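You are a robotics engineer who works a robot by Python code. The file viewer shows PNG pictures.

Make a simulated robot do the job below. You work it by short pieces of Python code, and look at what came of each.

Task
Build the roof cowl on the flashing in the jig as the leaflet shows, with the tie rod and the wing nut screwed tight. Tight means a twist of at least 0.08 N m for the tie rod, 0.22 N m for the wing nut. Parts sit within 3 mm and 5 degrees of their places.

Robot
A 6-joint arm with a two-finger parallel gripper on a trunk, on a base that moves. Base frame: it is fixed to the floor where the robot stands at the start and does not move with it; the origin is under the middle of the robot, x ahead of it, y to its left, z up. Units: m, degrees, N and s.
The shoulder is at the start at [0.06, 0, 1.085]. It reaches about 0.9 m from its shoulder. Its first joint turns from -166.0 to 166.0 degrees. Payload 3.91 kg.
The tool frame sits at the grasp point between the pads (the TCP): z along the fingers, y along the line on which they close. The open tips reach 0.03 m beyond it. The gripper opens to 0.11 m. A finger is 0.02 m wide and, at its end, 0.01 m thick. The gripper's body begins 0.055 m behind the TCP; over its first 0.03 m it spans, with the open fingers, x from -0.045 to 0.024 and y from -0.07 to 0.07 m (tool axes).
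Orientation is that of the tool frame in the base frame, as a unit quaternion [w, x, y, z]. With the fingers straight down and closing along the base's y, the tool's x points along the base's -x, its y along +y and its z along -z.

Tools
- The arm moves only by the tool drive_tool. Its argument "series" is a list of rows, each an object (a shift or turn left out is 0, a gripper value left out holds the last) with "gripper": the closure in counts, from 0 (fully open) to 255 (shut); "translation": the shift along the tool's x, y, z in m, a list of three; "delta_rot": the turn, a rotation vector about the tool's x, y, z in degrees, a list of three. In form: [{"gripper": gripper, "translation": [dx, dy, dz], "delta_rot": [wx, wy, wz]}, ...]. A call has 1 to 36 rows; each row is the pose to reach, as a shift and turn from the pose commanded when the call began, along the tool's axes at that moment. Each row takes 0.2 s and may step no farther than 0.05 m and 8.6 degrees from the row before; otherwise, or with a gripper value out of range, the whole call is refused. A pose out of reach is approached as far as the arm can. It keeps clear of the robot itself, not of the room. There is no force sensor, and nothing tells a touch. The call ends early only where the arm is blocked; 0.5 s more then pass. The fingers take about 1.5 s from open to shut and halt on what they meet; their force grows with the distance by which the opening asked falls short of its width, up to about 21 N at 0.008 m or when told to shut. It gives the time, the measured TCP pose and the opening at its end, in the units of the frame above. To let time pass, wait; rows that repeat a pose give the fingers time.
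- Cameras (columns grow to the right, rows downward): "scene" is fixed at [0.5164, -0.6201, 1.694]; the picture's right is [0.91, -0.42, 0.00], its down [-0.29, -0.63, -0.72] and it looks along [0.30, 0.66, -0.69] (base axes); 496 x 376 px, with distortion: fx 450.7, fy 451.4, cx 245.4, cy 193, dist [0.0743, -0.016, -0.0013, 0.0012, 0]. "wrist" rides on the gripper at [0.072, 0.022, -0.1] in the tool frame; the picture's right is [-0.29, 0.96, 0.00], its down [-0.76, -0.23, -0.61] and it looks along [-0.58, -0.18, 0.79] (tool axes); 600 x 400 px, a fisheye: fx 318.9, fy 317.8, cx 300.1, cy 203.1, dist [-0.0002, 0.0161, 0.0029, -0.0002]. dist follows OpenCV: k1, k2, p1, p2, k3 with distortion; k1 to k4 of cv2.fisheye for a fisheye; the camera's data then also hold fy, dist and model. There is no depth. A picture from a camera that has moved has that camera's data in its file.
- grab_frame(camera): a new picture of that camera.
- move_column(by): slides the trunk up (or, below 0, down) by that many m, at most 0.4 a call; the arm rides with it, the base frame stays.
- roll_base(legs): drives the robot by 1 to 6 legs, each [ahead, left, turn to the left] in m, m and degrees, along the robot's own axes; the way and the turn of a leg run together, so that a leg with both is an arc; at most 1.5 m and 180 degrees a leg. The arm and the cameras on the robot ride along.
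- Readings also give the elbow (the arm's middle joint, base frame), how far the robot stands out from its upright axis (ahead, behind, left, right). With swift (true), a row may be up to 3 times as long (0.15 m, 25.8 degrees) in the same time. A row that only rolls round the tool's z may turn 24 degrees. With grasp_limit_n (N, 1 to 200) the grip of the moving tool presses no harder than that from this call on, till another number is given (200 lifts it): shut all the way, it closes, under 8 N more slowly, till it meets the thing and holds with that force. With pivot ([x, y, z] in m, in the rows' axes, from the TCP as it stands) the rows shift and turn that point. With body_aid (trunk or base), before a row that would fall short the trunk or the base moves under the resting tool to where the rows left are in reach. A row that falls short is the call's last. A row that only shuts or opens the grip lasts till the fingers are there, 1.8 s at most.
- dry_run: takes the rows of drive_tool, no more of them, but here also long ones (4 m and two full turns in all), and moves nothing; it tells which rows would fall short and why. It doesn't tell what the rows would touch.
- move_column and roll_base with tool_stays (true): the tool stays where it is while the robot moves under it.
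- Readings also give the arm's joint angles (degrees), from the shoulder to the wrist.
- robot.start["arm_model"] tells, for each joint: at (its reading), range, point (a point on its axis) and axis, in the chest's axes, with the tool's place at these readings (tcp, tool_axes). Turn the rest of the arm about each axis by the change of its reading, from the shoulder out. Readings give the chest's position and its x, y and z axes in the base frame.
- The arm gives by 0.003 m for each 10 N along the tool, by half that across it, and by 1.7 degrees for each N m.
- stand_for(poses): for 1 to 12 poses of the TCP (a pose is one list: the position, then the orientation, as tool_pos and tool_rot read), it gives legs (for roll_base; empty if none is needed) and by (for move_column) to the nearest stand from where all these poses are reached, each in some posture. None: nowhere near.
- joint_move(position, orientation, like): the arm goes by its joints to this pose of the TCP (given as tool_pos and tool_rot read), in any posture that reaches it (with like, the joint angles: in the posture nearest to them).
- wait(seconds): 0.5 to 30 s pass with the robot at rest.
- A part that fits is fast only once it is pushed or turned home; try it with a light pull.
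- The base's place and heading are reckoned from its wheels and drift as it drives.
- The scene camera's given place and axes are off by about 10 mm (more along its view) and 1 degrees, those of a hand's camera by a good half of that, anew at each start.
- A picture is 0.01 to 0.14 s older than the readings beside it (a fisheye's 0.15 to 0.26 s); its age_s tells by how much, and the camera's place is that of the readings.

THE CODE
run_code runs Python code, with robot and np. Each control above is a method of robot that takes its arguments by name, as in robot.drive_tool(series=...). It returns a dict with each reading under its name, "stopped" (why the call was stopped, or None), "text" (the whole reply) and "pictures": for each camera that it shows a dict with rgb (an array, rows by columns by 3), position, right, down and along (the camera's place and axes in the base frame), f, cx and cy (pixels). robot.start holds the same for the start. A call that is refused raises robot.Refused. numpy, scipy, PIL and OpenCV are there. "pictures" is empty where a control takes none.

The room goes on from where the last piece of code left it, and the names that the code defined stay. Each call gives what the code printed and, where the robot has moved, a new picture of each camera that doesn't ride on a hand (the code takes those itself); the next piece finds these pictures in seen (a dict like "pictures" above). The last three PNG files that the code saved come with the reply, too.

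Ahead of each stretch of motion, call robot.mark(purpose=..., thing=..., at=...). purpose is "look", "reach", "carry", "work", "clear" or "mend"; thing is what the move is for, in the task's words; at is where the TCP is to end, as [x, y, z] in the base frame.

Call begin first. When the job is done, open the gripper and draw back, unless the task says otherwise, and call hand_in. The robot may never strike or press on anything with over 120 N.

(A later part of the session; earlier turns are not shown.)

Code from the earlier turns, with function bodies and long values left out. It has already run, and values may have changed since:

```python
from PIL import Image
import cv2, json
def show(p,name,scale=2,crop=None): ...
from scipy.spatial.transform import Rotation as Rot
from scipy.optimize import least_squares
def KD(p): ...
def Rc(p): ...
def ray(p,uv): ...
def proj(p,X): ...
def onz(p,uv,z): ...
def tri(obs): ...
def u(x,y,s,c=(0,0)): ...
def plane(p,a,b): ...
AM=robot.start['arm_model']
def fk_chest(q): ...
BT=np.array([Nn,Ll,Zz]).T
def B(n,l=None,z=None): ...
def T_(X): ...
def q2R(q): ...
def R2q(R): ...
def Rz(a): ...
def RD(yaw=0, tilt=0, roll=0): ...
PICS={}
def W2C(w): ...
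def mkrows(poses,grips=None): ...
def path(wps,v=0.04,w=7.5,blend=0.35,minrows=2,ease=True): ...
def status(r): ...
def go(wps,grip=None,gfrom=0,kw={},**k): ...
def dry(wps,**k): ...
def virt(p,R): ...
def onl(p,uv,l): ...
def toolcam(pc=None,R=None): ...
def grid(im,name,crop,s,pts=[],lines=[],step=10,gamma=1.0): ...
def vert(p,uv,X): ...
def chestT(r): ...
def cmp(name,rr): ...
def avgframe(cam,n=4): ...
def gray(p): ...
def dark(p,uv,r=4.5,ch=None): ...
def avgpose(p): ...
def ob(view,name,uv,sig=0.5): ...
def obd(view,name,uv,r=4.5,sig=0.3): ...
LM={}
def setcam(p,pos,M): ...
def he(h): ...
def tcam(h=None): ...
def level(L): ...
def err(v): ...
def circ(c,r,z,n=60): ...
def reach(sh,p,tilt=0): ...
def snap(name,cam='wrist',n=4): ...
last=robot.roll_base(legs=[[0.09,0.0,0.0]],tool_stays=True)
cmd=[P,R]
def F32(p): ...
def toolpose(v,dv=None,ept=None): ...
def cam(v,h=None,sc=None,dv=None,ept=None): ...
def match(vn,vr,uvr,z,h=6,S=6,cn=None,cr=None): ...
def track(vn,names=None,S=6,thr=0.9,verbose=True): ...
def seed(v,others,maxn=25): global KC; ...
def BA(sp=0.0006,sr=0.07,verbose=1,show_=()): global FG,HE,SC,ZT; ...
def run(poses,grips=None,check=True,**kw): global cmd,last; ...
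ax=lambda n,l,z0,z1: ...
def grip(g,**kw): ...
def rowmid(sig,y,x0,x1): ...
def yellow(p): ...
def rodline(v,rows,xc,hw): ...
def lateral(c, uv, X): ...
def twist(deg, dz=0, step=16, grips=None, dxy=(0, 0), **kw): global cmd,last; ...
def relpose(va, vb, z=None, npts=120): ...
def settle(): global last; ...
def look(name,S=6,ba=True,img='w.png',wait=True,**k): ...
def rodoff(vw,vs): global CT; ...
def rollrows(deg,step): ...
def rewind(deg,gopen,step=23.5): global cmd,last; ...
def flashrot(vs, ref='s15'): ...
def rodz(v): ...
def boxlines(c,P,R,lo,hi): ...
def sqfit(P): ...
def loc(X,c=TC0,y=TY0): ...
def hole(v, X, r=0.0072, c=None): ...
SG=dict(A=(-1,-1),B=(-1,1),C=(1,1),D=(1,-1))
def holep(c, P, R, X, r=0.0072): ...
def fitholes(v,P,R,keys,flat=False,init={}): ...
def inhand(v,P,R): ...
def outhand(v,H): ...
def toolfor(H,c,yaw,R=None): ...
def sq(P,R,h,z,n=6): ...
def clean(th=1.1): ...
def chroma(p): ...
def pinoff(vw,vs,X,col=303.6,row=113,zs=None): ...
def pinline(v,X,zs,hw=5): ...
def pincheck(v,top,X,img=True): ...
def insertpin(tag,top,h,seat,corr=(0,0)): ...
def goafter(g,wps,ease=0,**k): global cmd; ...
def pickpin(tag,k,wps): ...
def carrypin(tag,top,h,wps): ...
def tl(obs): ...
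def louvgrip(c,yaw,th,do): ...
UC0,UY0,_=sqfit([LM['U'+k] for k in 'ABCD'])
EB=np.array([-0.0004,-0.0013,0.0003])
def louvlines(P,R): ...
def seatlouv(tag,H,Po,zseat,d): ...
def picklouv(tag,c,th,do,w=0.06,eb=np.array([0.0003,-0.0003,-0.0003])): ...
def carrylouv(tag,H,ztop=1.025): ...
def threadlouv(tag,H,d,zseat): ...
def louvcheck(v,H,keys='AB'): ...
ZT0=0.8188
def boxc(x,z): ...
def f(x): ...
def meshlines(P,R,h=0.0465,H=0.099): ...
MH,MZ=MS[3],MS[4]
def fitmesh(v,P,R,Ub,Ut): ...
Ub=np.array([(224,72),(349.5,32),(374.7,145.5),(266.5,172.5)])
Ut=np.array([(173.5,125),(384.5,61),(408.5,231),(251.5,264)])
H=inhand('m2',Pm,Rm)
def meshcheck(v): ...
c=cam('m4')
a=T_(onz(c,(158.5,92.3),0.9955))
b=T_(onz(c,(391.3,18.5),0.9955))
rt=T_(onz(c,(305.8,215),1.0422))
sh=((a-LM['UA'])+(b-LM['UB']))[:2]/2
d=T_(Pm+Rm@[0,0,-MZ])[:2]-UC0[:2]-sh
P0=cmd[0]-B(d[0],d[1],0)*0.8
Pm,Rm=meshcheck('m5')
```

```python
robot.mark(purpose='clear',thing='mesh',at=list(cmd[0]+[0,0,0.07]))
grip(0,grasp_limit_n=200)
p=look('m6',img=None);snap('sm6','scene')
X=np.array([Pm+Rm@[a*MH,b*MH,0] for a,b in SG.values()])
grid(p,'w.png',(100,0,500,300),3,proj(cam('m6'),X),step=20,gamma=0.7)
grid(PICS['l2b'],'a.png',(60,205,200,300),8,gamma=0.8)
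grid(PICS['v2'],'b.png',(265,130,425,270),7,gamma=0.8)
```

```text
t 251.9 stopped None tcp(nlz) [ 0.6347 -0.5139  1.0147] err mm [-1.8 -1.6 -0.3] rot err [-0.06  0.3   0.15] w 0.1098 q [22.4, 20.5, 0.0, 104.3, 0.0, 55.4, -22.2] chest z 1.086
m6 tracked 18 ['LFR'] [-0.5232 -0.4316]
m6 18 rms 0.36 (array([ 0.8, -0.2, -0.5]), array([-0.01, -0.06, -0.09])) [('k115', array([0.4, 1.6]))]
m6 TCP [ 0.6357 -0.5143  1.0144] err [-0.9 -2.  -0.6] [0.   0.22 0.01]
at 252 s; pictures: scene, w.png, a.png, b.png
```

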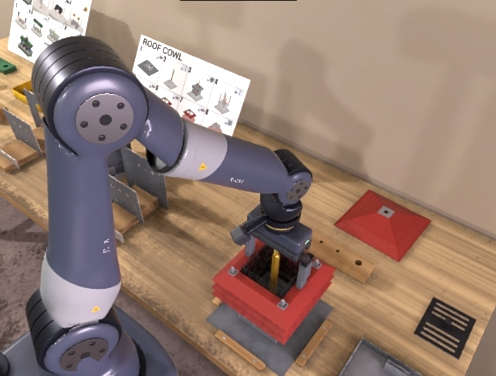

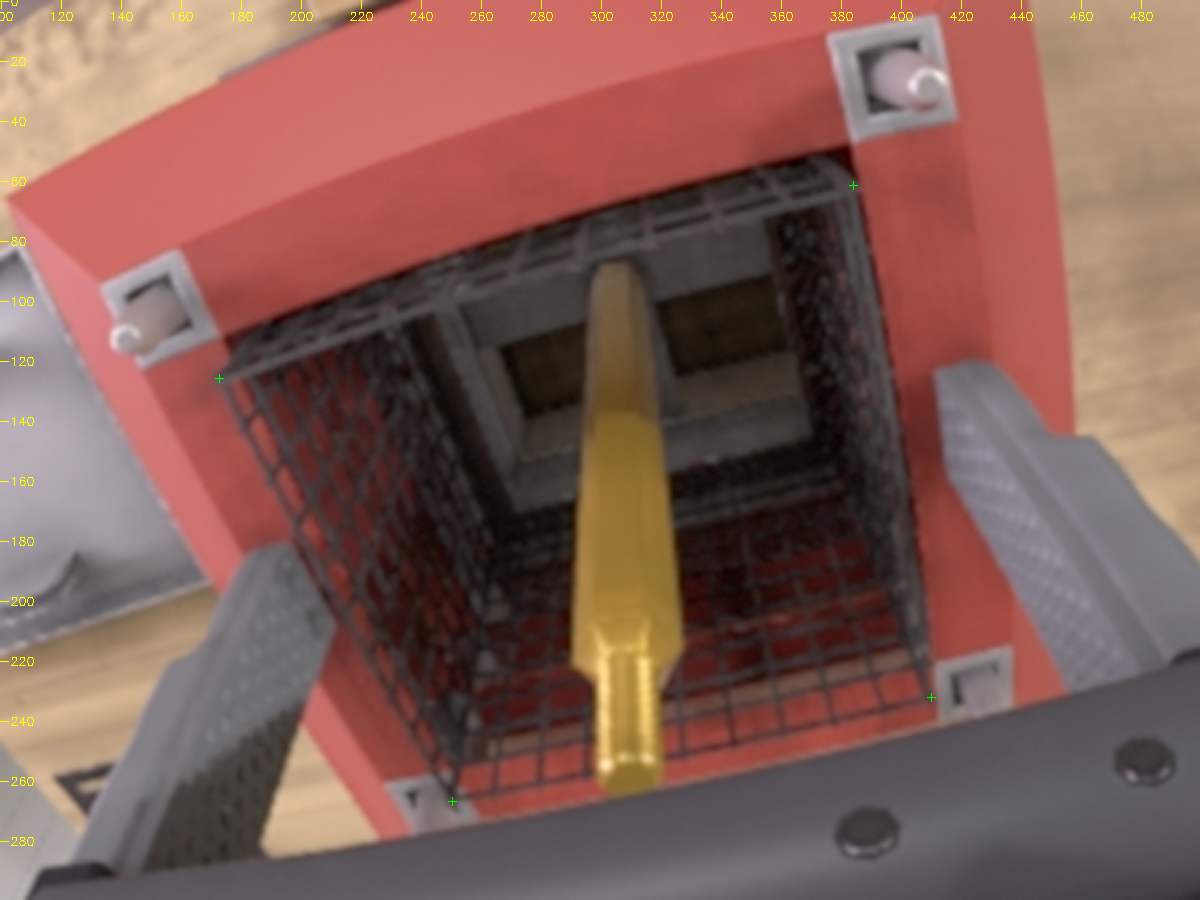

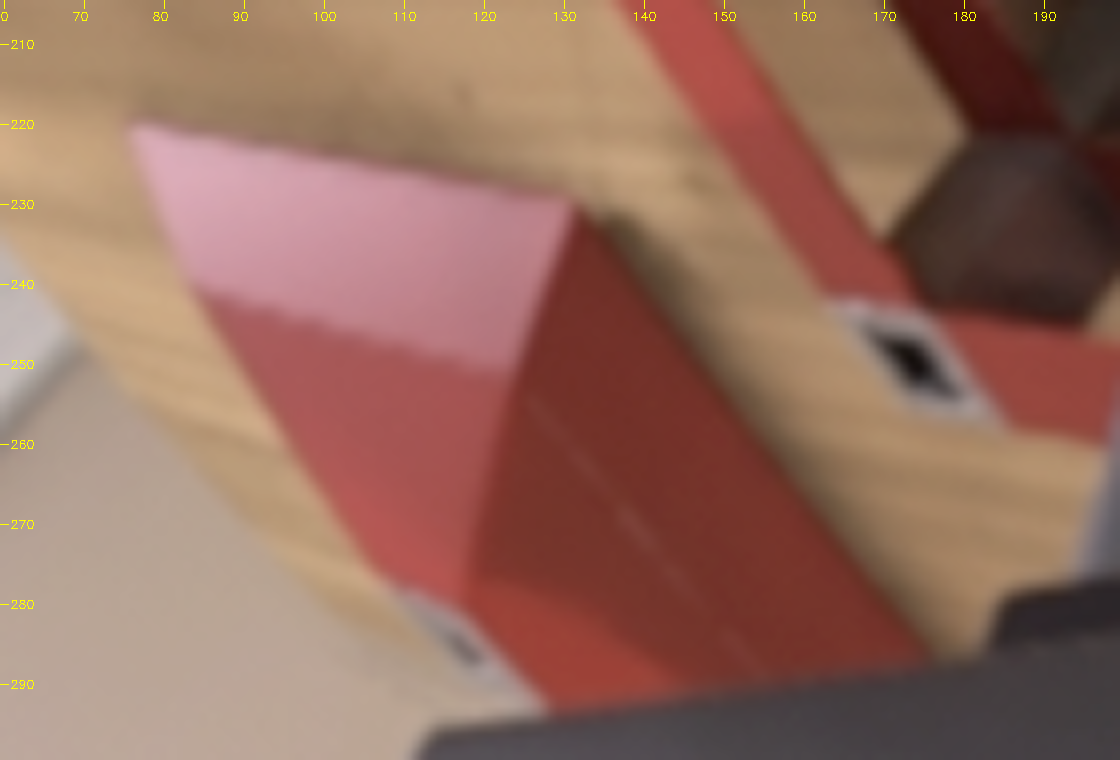

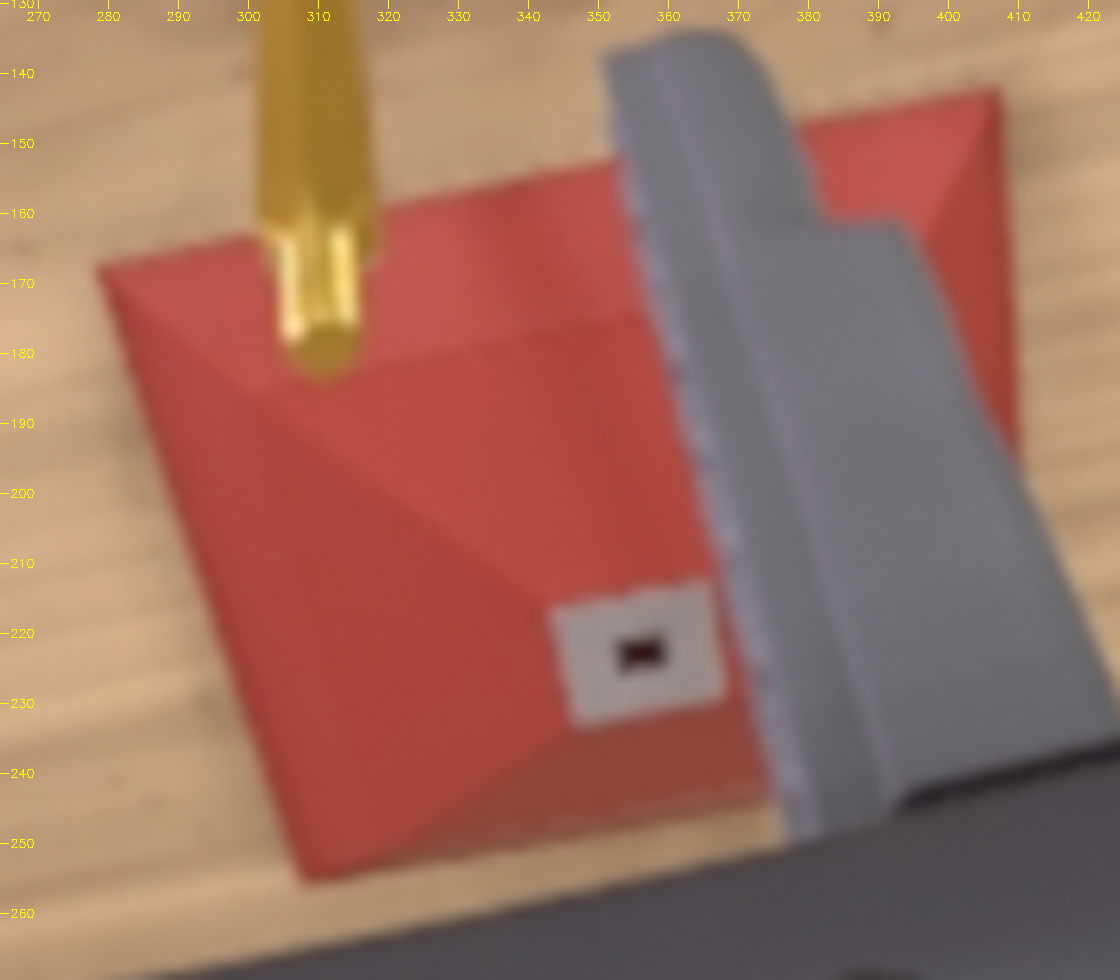

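```python
clean();BA(sr=0.12,verbose=1)
CC0,CY0,ch=sqfit([LM['C'+j] for j in 'ABCD']);print(CC0,CY0,ch,LM['CH'])
def tc_(obs):
    X,r=tri([(cam(v),np.array(q,float)) for v,q in obs]);return loc(X,CC0*[1,1,0]+[0,0,ZT0],CY0),[x.tolist() for x in r]
print('creaseA',tc_([('l2b',(85,241)),('v2',(301.5,185.7))]));print('eaveA',tc_([('l2b',(75.3,219.5)),('v2',(278.2,167.5))]));print('eaveB',tc_([('l2b',(131.8,229.7)),('v2',(407.8,142))]))
print('plateA',tc_([('l2b',(107,278)),('v2',(343,216.3))]),'plateB',tc_([('l2b',(117.5,281)),('v2',(366,212.5))]))
c=cam('l2b');d=ray(c,(123.5,252));ts=np.linspace(0.1,0.5,4000);L=np.array([loc(c['position']+d*t,CC0*[1,1,0]+[0,0,ZT0],CY0) for t in ts]);print('creaseB',L[np.argmin(np.abs(L[:,0]+L[:,1]))])
for v,q in[('t2',(17,200)),('l3d',(30,72)),('l3d',(110,12))]: pass
print('table edge',T_(onz(cam('v10'),u(1200,255,2),ZT0)),T_(onz(cam('v10'),u(100,560,2),ZT0)),T_(onz(cam('p1c'),u(283,553,2),ZT0)),T_(onz(cam('p1c'),u(475,0,2),ZT0)),T_(onz(cam('m1'),(320,2),ZT0)))
print('holder',[T_(onz(cam('p1a'),u(*q,2),0.8542)) for q in[(586,130),(691,197),(384,540)]])
print('leaflet',LM['LFR'],T_(onz(cam('s0'),u(768,456,3),ZT0)),T_(onz(cam('s0'),u(697,420,3),ZT0)),'stain?',T_(onz(cam('s0'),(264,180),ZT0)))
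print('wall',T_(onz(cam('v2'),u(1100,422,2),ZT0)),T_(onz(cam('v1'),u(190,476,2),ZT0)),T_(onz(cam('v1'),u(500,458,2),ZT0)),'tray',T_(onz(cam('w1'),u(205,302,2),ZT0+0.015)),T_(onz(cam('w1'),u(180,498,2),ZT0+0.015)))
print(last['text'])
```

```text
HE mm [ 4.44  1.   -5.75] deg [0.32 0.67 0.08] +- [0.12 0.1  0.54] [0.02 0.02 0.03] ZT 0.8196 0.0005 EPT {0: array([0.0004, 0.0003, 0.0004])} FG [0.0099 0.0294 0.0011]
[ 1.0411 -0.5867  0.823 ] -3.1587503269666124 0.09200486202974417 [ 1.0409 -0.5865  0.8635]
creaseA (array([-0.0636, -0.0653,  0.0202]), [[-0.1, -0.4], [0.2, 0.5]])
eaveA (array([-0.0915, -0.0924,  0.0036]), [[0.0, 0.1], [-0.0, -0.1]])
eaveB (array([-0.0917,  0.0914,  0.0044]), [[-0.0, 0.0], [-0.0, -0.1]])
plateA (array([-0.015 , -0.0169,  0.0441]), [[-0.2, -0.7], [0.4, 0.7]]) plateB (array([-0.015 ,  0.0156,  0.0433]), [[0.0, 0.2], [-0.1, -0.2]])
creaseB [-0.0665  0.0665  0.0231]
table edge [ 0.4852 -0.8839  0.8188] [0.4954 0.0762 0.8188] [ 0.487  -0.8794  0.8188] [ 0.4903 -0.414   0.8188] [0.492  0.1887 0.8188]
holder [array([ 0.8374, -0.3922,  0.8542]), array([ 0.8817, -0.3962,  0.8542]), array([ 0.8355, -0.6325,  0.8542])]
leaflet [ 0.887  -0.1451  0.8257] [ 1.08   -0.145   0.8188] [ 1.0826 -0.0481  0.8188] stain? [ 0.9881 -0.2437  0.8188]
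wall [ 1.1733 -0.2038  0.8188] [ 1.1681 -0.879   0.8188] [ 1.1768 -0.4876  0.8188] tray [ 0.5533 -0.6896  0.8338] [ 0.701  -0.8519  0.8338]
t: 252.4
tool_pos: [0.8, -0.1642, 1.0147]
tool_rot: [-0.003, -0.232, 0.973, 0.001]
grip_width: 0.1098
joint angles: [22.4, 20.6, 0.0, 104.3, 0.1, 55.5, -22.2]
elbow: [0.5405, -0.1842, 1.4353]
trunk travel left (down, up): [-0.525, 0.065]
robot x, y, heading: [0.3894, -0.2207, 27.0]
stands out: [0.447, 0.296, 0.296, 0.296]
chest position: [0.391, -0.2186, 1.086]
chest axes: [[0.891, 0.4539, -0.0004], [-0.4539, 0.891, -0.0002], [0.0003, 0.0003, 1.0]]
at 252 s; pictures: none, as the robot has not moved
```

```python
p=snap('sc0','scene')
grid(p,'a.png',(0,0,496,376),2.5,step=50)
grid(PICS['leaf'],'b.png',(0,0,600,400),2,step=50)
w=snap('c0')
grid(w,'c.png',(0,0,600,400),2,step=50)
print(list(LM.keys()))
print({k:T_(LM[k]) for k in LM if k.startswith('C')})
```

```text
['CA', 'CB', 'CC', 'CD', 'CH', 'FB', 'FC', 'FD', 'G1', 'G2', 'G3', 'G4', 'H1', 'H2', 'H3', 'H4', 'J1', 'J2', 'J3', 'J4', 'J5', 'J6', 'J8', 'LA', 'LB', 'LC', 'LD', 'LFR', 'NUT', 'P1', 'P2', 'P3', 'P4', 'RH', 'RT', 'ST', 'TA', 'TB', 'TD', 'k0', 'k1', 'k2', 'k3', 'k4', 'k5', 'k6', 'k7', 'k8', 'k9', 'k10', 'k11', 'k12', 'k13', 'k14', 'k15', 'k16', 'k17', 'k18', 'k19', 'k20', 'k22', 'k24', 'k25', 'k26', 'k27', 'k28', 'k29', 'k30', 'k31', 'k32', 'k33', 'k34', 'k36', 'k37', 'k39', 'k40', 'k42', 'k43', 'k44', 'k45', 'k46', 'k47', 'k48', 'k49', 'k50', 'k51', 'k52', 'k53', 'k54', 'k55', 'k56', 'k57', 'k58', 'k59', 'k60', 'k61', 'k62', 'k63', 'k64', 'k65', 'k66', 'k67', 'k68', 'k69', 'k70', 'k71', 'k72', 'k73', 'k74', 'k75', 'k76', 'k77', 'k78', 'k79', 'k80', 'k81', 'k82', 'k83', 'k84', 'k85', 'k86', 'k87', 'k88', 'k89', 'k90', 'k92', 'k93', 'k94', 'k95', 'k96', 'k97', 'k98', 'k99',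 'k100', 'k101', 'k102', 'k103', 'OA', 'OB', 'OC', 'OD', 'XA', 'XB', 'XC', 'XD', 'k104', 'k105', 'k106', 'k107', 'k108', 'k109', 'k110', 'k111', 'k112', 'k113', 'k114', 'k115', 'k117', 'k118', 'k119', 'k121', 'k122', 'k123', 'k124', 'FA', 'J7', 'TC', 'k125', 'k126', 'k127', 'k128', 'k129', 'k130', 'k131', 'k133', 'k134', 'k135', 'k136', 'k137', 'k139', 'k142', 'k143', 'k144', 'k145', 'k146', 'k147', 'k148', 'k149', 'UA', 'UB', 'UC', 'UD', 'VA', 'VB', 'VC', 'VD', 'N1', 'N2', 'N3', 'N0', 'ROD']
{'CA': array([ 0.5279, -1.0326,  0.823 ]), 'CB': array([ 0.6223, -0.8741,  0.8228]), 'CC': array([ 0.7802, -0.9675,  0.8231]), 'CD': array([ 0.687 , -1.1258,  0.823 ]), 'CH': array([ 0.6542, -0.9997,  0.8635])}
at 252 s; pictures: a.png, b.png, c.png
```

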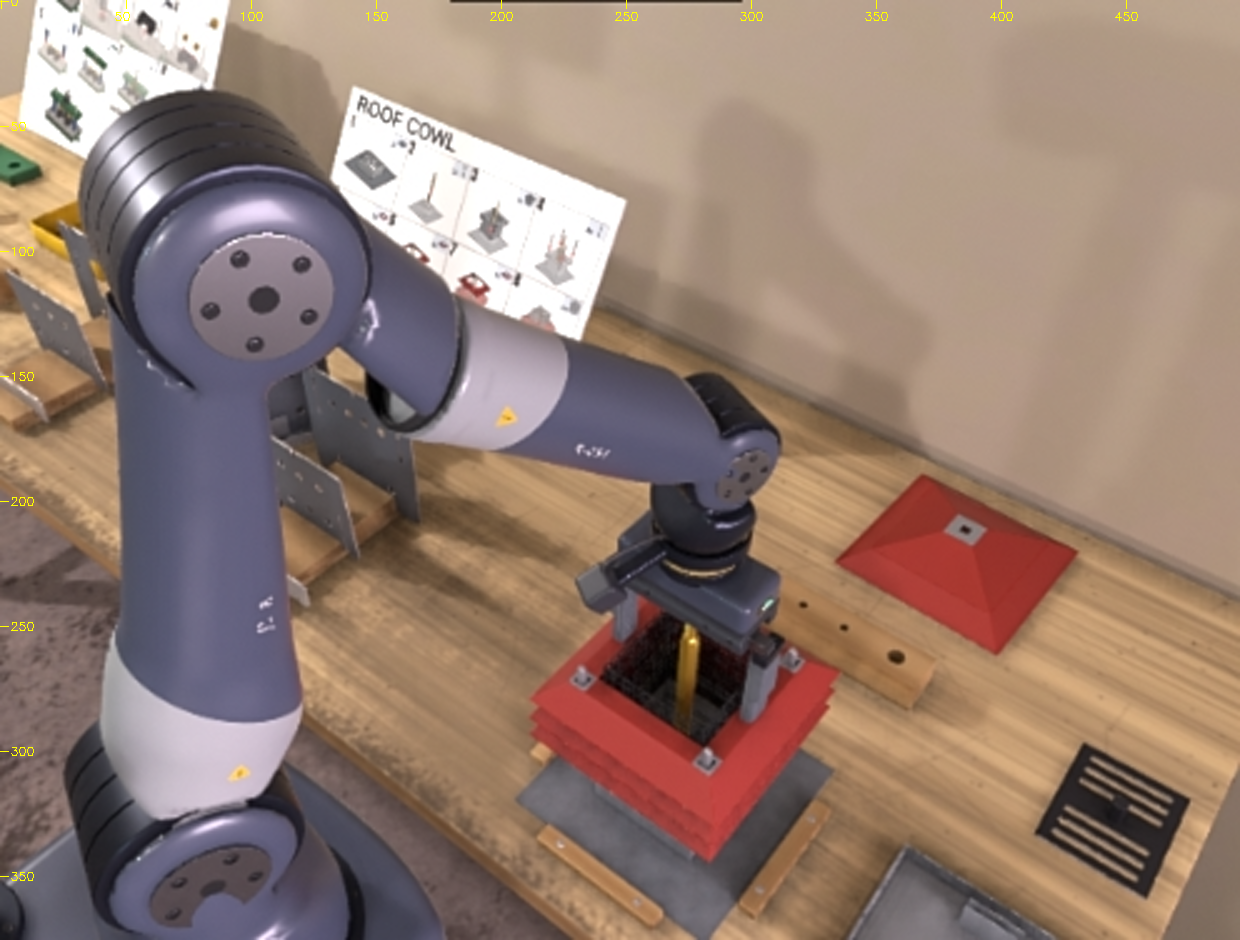

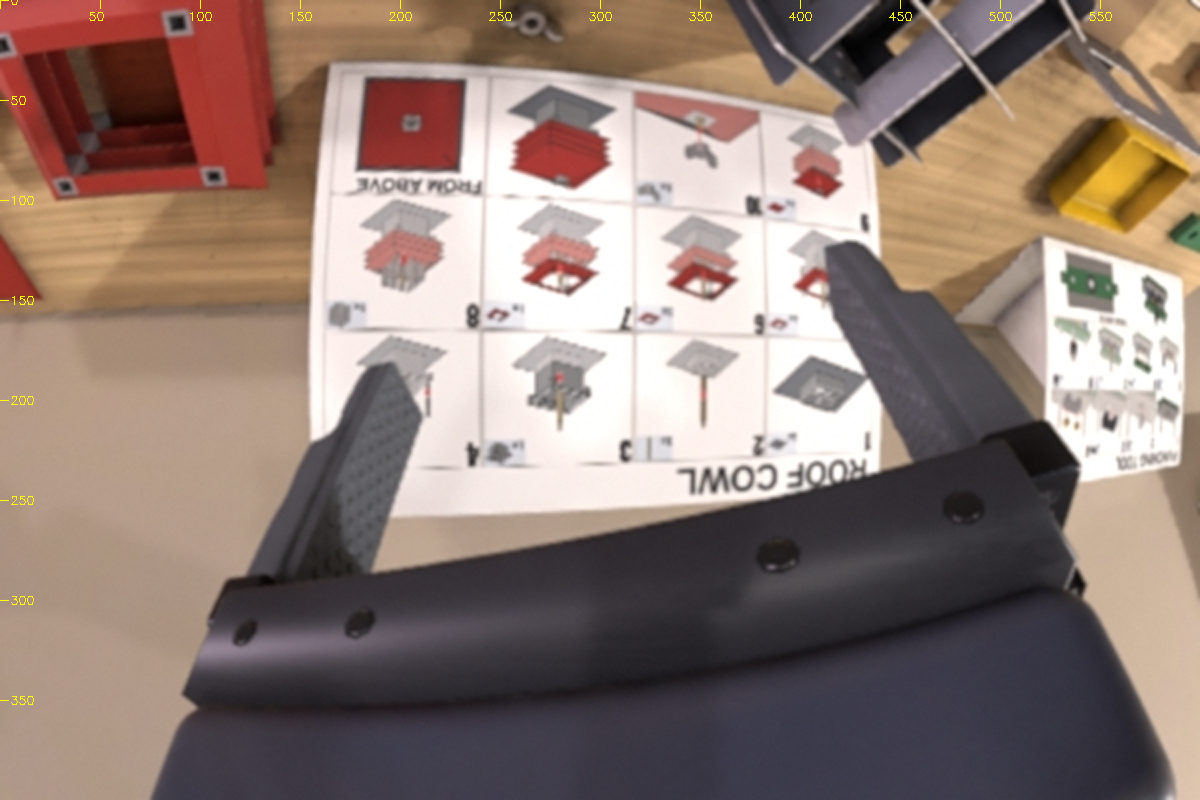

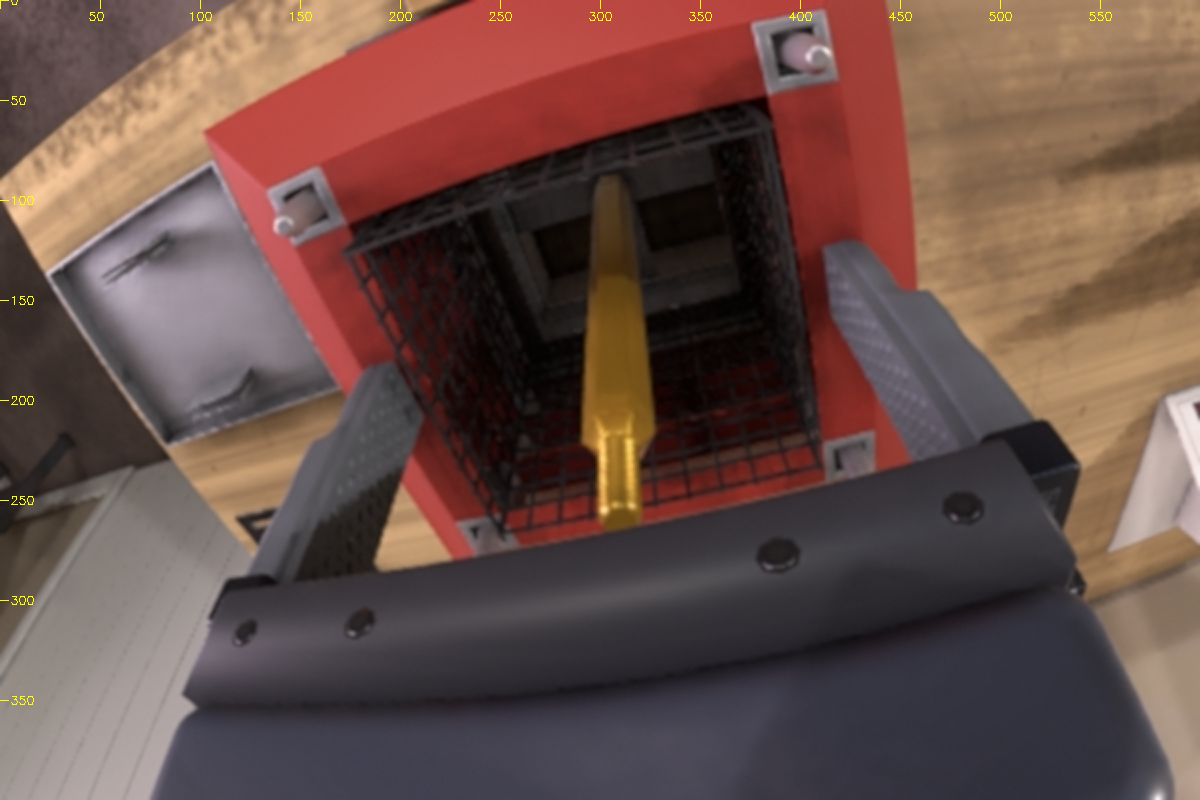

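```python
print(json.dumps(AM,indent=0)[:3000] if not isinstance(AM,np.ndarray) else AM)
print({k:v for k,v in last.items() if k not in('pictures','text')})
for k,p in PICS.items():
    if p['model']=='fisheye':
        a=T_(p['along']);print(k,np.round(a,2),np.round(T_(p['position']),2),end=' | ')
```

```text
{
"at": [
5.36,
13.03,
0.0,
104.21,
0.0,
62.76,
-5.35
],
"range": [
[
-164.0,
164.0
],
[
-84.0,
118.0
],
[
0.0,
0.0
],
[
2.0,
152.0
],
[
-164.0,
164.0
],
[
-115.0,
115.0
],
[
-172.0,
172.0
]
],
"point": [
[
0.0597,
-0.0004,
-0.1654
],
[
0.0596,
-0.0004,
0.0002
],
[
0.0841,
-0.0028,
0.1066
],
[
0.1121,
-0.0055,
0.3616
],
[
0.1936,
-0.0131,
0.2857
],
[
0.3959,
-0.032,
0.1812
],
[
0.3959,
-0.032,
0.1112
]
],
"axis": [
[
0.0003,
0.0004,
-1.0
],
[
0.0934,
0.9956,
0.0004
],
[
0.0,
0.0,
0.0
],
[
0.0934,
0.9956,
0.0004
],
[
0.8854,
-0.0828,
-0.4574
],
[
0.0933,
0.9956,
0.0004
],
[
0.0004,
0.0003,
-1.0
]
],
"slides": [
false,
false,
false,
false,
false,
false,
false
],
"tcp": [
0.396,
-0.032,
-0.0238
],
"tool_axes": [
[
-1.0,
0.0,
-0.0004
],
[
0.0,
1.0,
0.0003
],
[
0.0004,
0.0003,
-1.0
]
]
}
{'stopped': None, 't': 252.4, 'tool_pos': [0.8, -0.1642, 1.0147], 'tool_rot': [-0.003, -0.232, 0.973, 0.001], 'grip_width': 0.1098, 'joint angles': [22.4, 20.6, 0.0, 104.3, 0.1, 55.5, -22.2], 'elbow': [0.5405, -0.1842, 1.4353], 'trunk travel left (down, up)': [-0.525, 0.065], 'robot x, y, heading': [0.3894, -0.2207, 27.0], 'stands out': [0.447, 0.296, 0.296, 0.296], 'chest position': [0.391, -0.2186, 1.086], 'chest axes': [[0.891, 0.4539, -0.0004], [-0.4539, 0.891, -0.0002], [0.0003, 0.0003, 1.0]]}
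w1 [ 0.58 -0.18 -0.79] [ 0.48 -0.39  1.16] | leaf [ 0.87  0.26 -0.43] [ 0.65 -0.06  1.2 ] | v1 [ 0.75 -0.02 -0.66] [ 0.67 -0.36  1.21] | v2 [ 0.58 -0.17 -0.79] [ 0.74 -0.58  1.2 ] | v3 [ 0.58 -0.18 -0.79] [ 0.78 -0.58  1.17] | v4 [ 0.58 -0.18 -0.79] [ 0.78 -0.58  1.17] | v5 [ 0.58 -0.18 -0.79] [ 0.79 -0.59  1.08] | v6 [ 0.58 -0.18 -0.79] [ 0.79 -0.59  1.08] | v7 [ 0.54  0.29 -0.79] [ 0.57 -0.55  1.15] | v8 [-0.33  0.51 -0.79] [ 0.68 -0.58  1.12] | v9 [-0.33  0.51 -0.79] [ 0.68 -0.58  1.11] | v10 [-0.56  0.22 -0.8 ] [ 0.71 -0.54  1.11] | v11 [-0.56  0.22 -0.8 ] [ 0.71 -0.54  1.12] | v12 [-0.56  0.22 -0.8 ] [ 0.71 -0.54  1.12] | v13 [-0.36  0.49 -0.79] [ 0.68 -0.57  1.12] | v14 [-0.36  0.49 -0.8 ] [ 0.68 -0.57  1.11] | v15 [-0.56  0.23 -0.79] [ 0.71 -0.54  1.11] | v16 [-0.09  0.6  -0.79] [ 0.65 -0.59  1.11] | v17 [-0.56  0.23 -0.79] [ 0.71 -0.54  1.1 ] | v18 [-0.09  0.6  -0.79] [ 0.65 -0.59  1.1 ] | v19 [-0.56  0.23 -0.79] [ 0.71 -0.54  1.1 ] | v20 [-0.09  0.6  -0.8 ] [ 0.65 -0.59  1.1 ] | v21 [-0.56  0.23 -0.79] [ 0.71 -0.54  1.1 ] | v22 [-0.09  0.6  -0.79] [ 0.65 -0.59  1.1 ] | v23 [-0.56  0.23 -0.79] [ 0.71 -0.54  1.1 ] | v24 [ 0.56 -0.23 -0.79] [ 0.57 -0.48  1.1 ] | v25 [ 0.56 -0.23 -0.79] [ 0.57 -0.48  1.1 ] | v26 [ 0.29 -0.53 -0.8 ] [ 0.6  -0.45  1.1 ] | t1 [ 0.27 -0.54 -0.79] [ 0.7  -0.2   1.05] | t2 [ 0.27 -0.55 -0.79] [ 0.7  -0.2   1.03] | t3 [ 0.28 -0.54 -0.79] [ 0.7 -0.2  1.1] | t4 [ 0.28 -0.55 -0.79] [ 0.66 -0.39  1.07] | t5 [ 0.27 -0.55 -0.79] [ 0.66 -0.39  1.03] | t6 [ 0.27 -0.55 -0.79] [ 0.66 -0.4   1.03] | p1a [ 0.29 -0.54 -0.79] [ 0.82 -0.35  1.07] | p1b [ 0.29 -0.54 -0.79] [ 0.82 -0.35  1.03] | p1c [ 0.29 -0.54 -0.79] [ 0.55 -0.39  1.14] | p1d [ 0.29 -0.54 -0.79] [ 0.54 -0.39  1.12] | p1e [ 0.29 -0.54 -0.79] [ 0.55 -0.39  1.11] | p1f [ 0.29 -0.53 -0.79] [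 0.54 -0.39  1.1 ] | p1g [ 0.29 -0.54 -0.79] [ 0.54 -0.39  1.1 ] | p1h [ 0.29 -0.54 -0.79] [ 0.54 -0.39  1.1 ] | p2a [ 0.28 -0.54 -0.8 ] [ 0.82 -0.48  1.03] | p2b [ 0.28 -0.54 -0.8 ] [ 0.82 -0.48  1.03] | p2c [ 0.29 -0.54 -0.79] [ 0.54 -0.51  1.12] | p2d [ 0.29 -0.54 -0.79] [ 0.54 -0.5   1.12] | p2e [ 0.29 -0.54 -0.79] [ 0.54 -0.5   1.11] | p2f [ 0.29 -0.54 -0.79] [ 0.54 -0.5   1.1 ] | p3a [ 0.29 -0.54 -0.79] [ 0.82 -0.44  1.03] | p3b [ 0.29 -0.54 -0.79] [ 0.82 -0.44  1.03] | p3c [ 0.29 -0.54 -0.79] [ 0.66 -0.51  1.12] | p3d [ 0.28 -0.54 -0.79] [ 0.66 -0.5   1.12] | p3e [ 0.29 -0.54 -0.79] [ 0.66 -0.5   1.11] | p3f [ 0.29 -0.54 -0.79] [ 0.66 -0.5   1.1 ] | p4a [ 0.28 -0.54 -0.79] [ 0.82 -0.39  1.03] | p4b [ 0.28 -0.54 -0.79] [ 0.82 -0.39  1.03] | p4c [ 0.28 -0.54 -0.79] [ 0.66 -0.39  1.12] | p4d [ 0.28 -0.54 -0.79] [ 0.66 -0.39  1.12] | p4e [ 0.29 -0.54 -0.79] [ 0.66 -0.39  1.11] | p4f [ 0.29 -0.54 -0.79] [ 0.66 -0.39  1.09] | q1 [ 0.32 -0.54 -0.78] [ 0.66 -0.36  1.16] | l1a [ 0.57 -0.48 -0.67] [ 0.8  -0.13  1.  ] | l1b [ 0.57 -0.48 -0.67] [ 0.8  -0.14  0.98] | l1c [ 0.57 -0.48 -0.67] [ 0.8  -0.14  1.03] | l1d [ 0.57 -0.47 -0.67] [ 0.57 -0.38  1.12] | l1e [ 0.57 -0.47 -0.67] [ 0.57 -0.38  1.1 ] | l1f [ 0.58 -0.47 -0.67] [ 0.57 -0.38  1.03] | l2a [ 0.56 -0.48 -0.67] [ 0.8  -0.13  0.97] | l2b [ 0.57 -0.48 -0.67] [ 0.8  -0.14  0.96] | l2d [ 0.58 -0.46 -0.67] [ 0.57 -0.38  1.12] | l2e [ 0.58 -0.46 -0.67] [ 0.57 -0.38  1.1 ] | l2f [ 0.58 -0.47 -0.67] [ 0.57 -0.38  1.05] | l3a [ 0.57 -0.25 -0.78] [ 0.8  -0.18  0.96] | l3a2 [ 0.58 -0.25 -0.78] [ 0.8  -0.18  0.95] | l3b [ 0.57 -0.24 -0.78] [ 0.8  -0.18  0.95] | l3c [ 0.58 -0.25 -0.78] [ 0.8  -0.18  0.99] | l3d [ 0.58 -0.23 -0.78] [ 0.57 -0.41  1.13] | l3e [ 0.58 -0.23 -0.78] [ 0.57 -0.41  1.12] | l3f [ 0.58 -0.24 -0.78] [ 0.57 -0.41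  1.09] | l3g [ 0.58 -0.24 -0.78] [ 0.57 -0.41  1.09] | m1 [ 0.58 -0.19 -0.79] [0.49 0.18 1.08] | m2 [ 0.58 -0.19 -0.79] [0.49 0.17 1.04] | m3 [ 0.58 -0.18 -0.79] [ 0.56 -0.49  1.21] | m4 [ 0.58 -0.18 -0.79] [ 0.57 -0.49  1.14] | m5 [ 0.58 -0.19 -0.79] [ 0.56 -0.49  1.11] | m6 [ 0.58 -0.18 -0.8 ] [ 0.56 -0.49  1.11] | c0 [ 0.58 -0.18 -0.8 ] [ 0.56 -0.49  1.11] |
at 252 s; pictures: none, as the robot has not moved
```

```python
grid(PICS['v10'],'a.png',(0,0,600,400),2,step=50,gamma=0.7)
ims=[]
for k in ['v2','v3','p2a','p3a','p1a','l1a','l3a','v1']:
    c=cam(k);q=proj(c,B(1.0411,-0.5867,0.84))
    q=np.array(q).ravel();print(k,q)
    x,y=int(q[0]),int(q[1])
    a=grid(PICS[k],None,(x-90,y-65,x+90,y+65),2.5,step=50)
    b=np.zeros((325,450,3),np.uint8);b[:a.shape[0],:a.shape[1]]=a[:325,:450];ims.append(b)
Image.fromarray(np.vstack([np.hstack(ims[:4]),np.hstack(ims[4:])])).save('b.png')
grid(PICS['s0'],'c.png',(0,0,496,376),2.5,step=50)
```

```text
v2 [354.4899 212.6751]
v3 [356.5851 206.7764]
p2a [456.8344 246.1339]
p3a [427.3567 272.5735]
p1a [368.4372 292.3648]
l1a [139.1309 253.2386]
l3a [ 80.4835 343.5639]
v1 [180.4565 196.6504]
at 252 s; pictures: a.png, b.png, c.png
```

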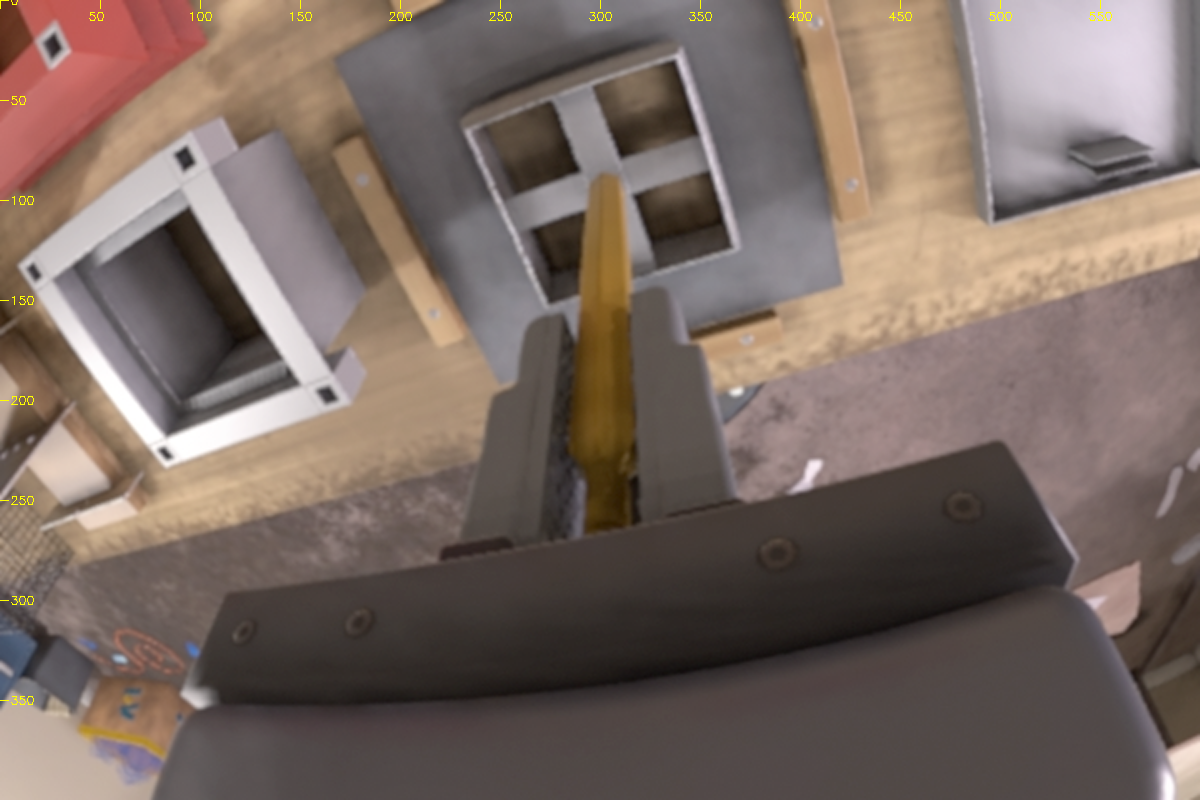

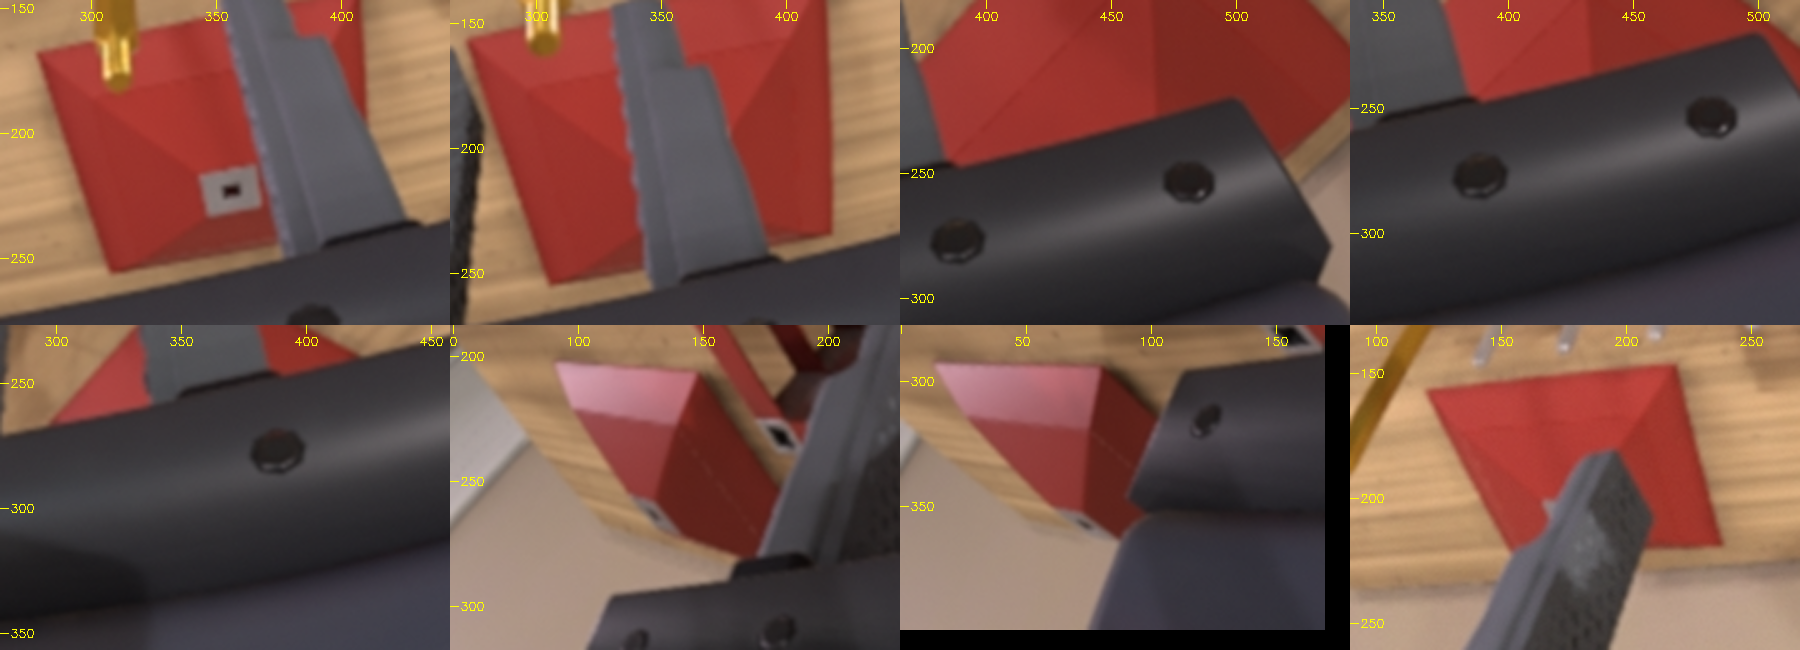

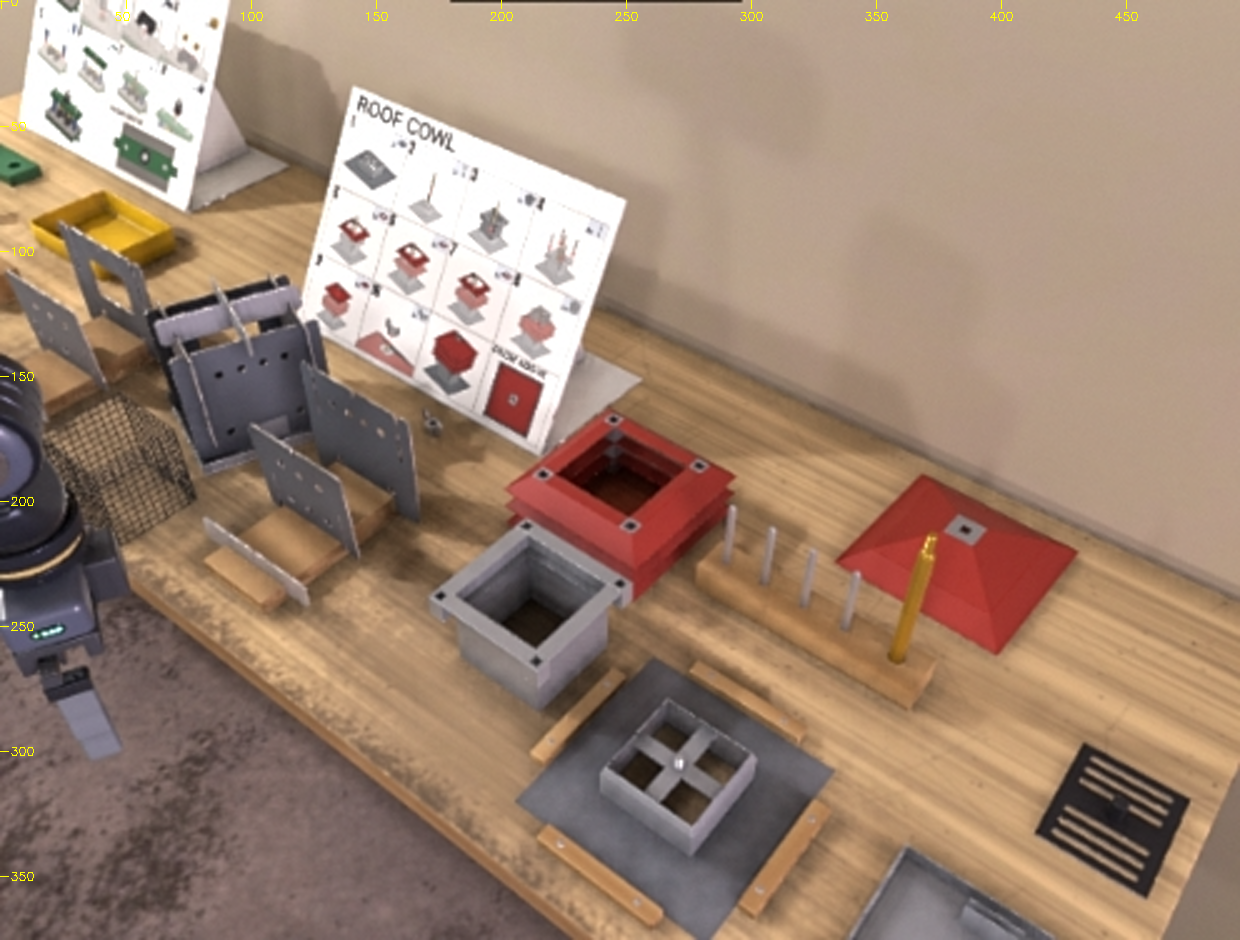

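```python
def floormap(k,z=0,rng=(-2.0,1.2,-2.0,1.6),res=0.006):
    c=cam(k);ns=np.arange(rng[1],rng[0],-res);ls=np.arange(rng[3],rng[2],-res)
    N,L_=np.meshgrid(ns,ls,indexing='ij');X=np.c_[N.ravel(),L_.ravel(),np.full(N.size,z)]@BT.T
    q=np.array(proj(c,X)).reshape(N.shape+(2,)).astype(np.float32)
    a=cv2.remap(PICS[k]['rgb'],q[...,0],q[...,1],cv2.INTER_LINEAR)
    a=(255*(a/255.)**0.7).astype(np.uint8)
    f=lambda n,l:(int((rng[3]-l)/res),int((rng[1]-n)/res))
    for n in (0.247,-0.2): cv2.circle(a,f(n,-0.374),int(0.296/res),(0,255,0),1)
    cv2.circle(a,f(0,0),int(0.296/res),(255,255,0),1)
    cv2.putText(a,k,(5,15),0,0.5,(255,255,0),1)
    return a
Image.fromarray(np.vstack([np.hstack([floormap('v8'),floormap('v10')]),np.hstack([floormap('v16'),floormap('v26')])])).save('a.png')
Image.fromarray(np.vstack([np.hstack([grid(PICS[k],None,(0,0,600,400),1.5,step=50,gamma=0.7) for k in ks]) for ks in (('v8','v16'),('v26','v7'))])).save('b.png')
```

```text
at 252 s; pictures: a.png, b.png
```

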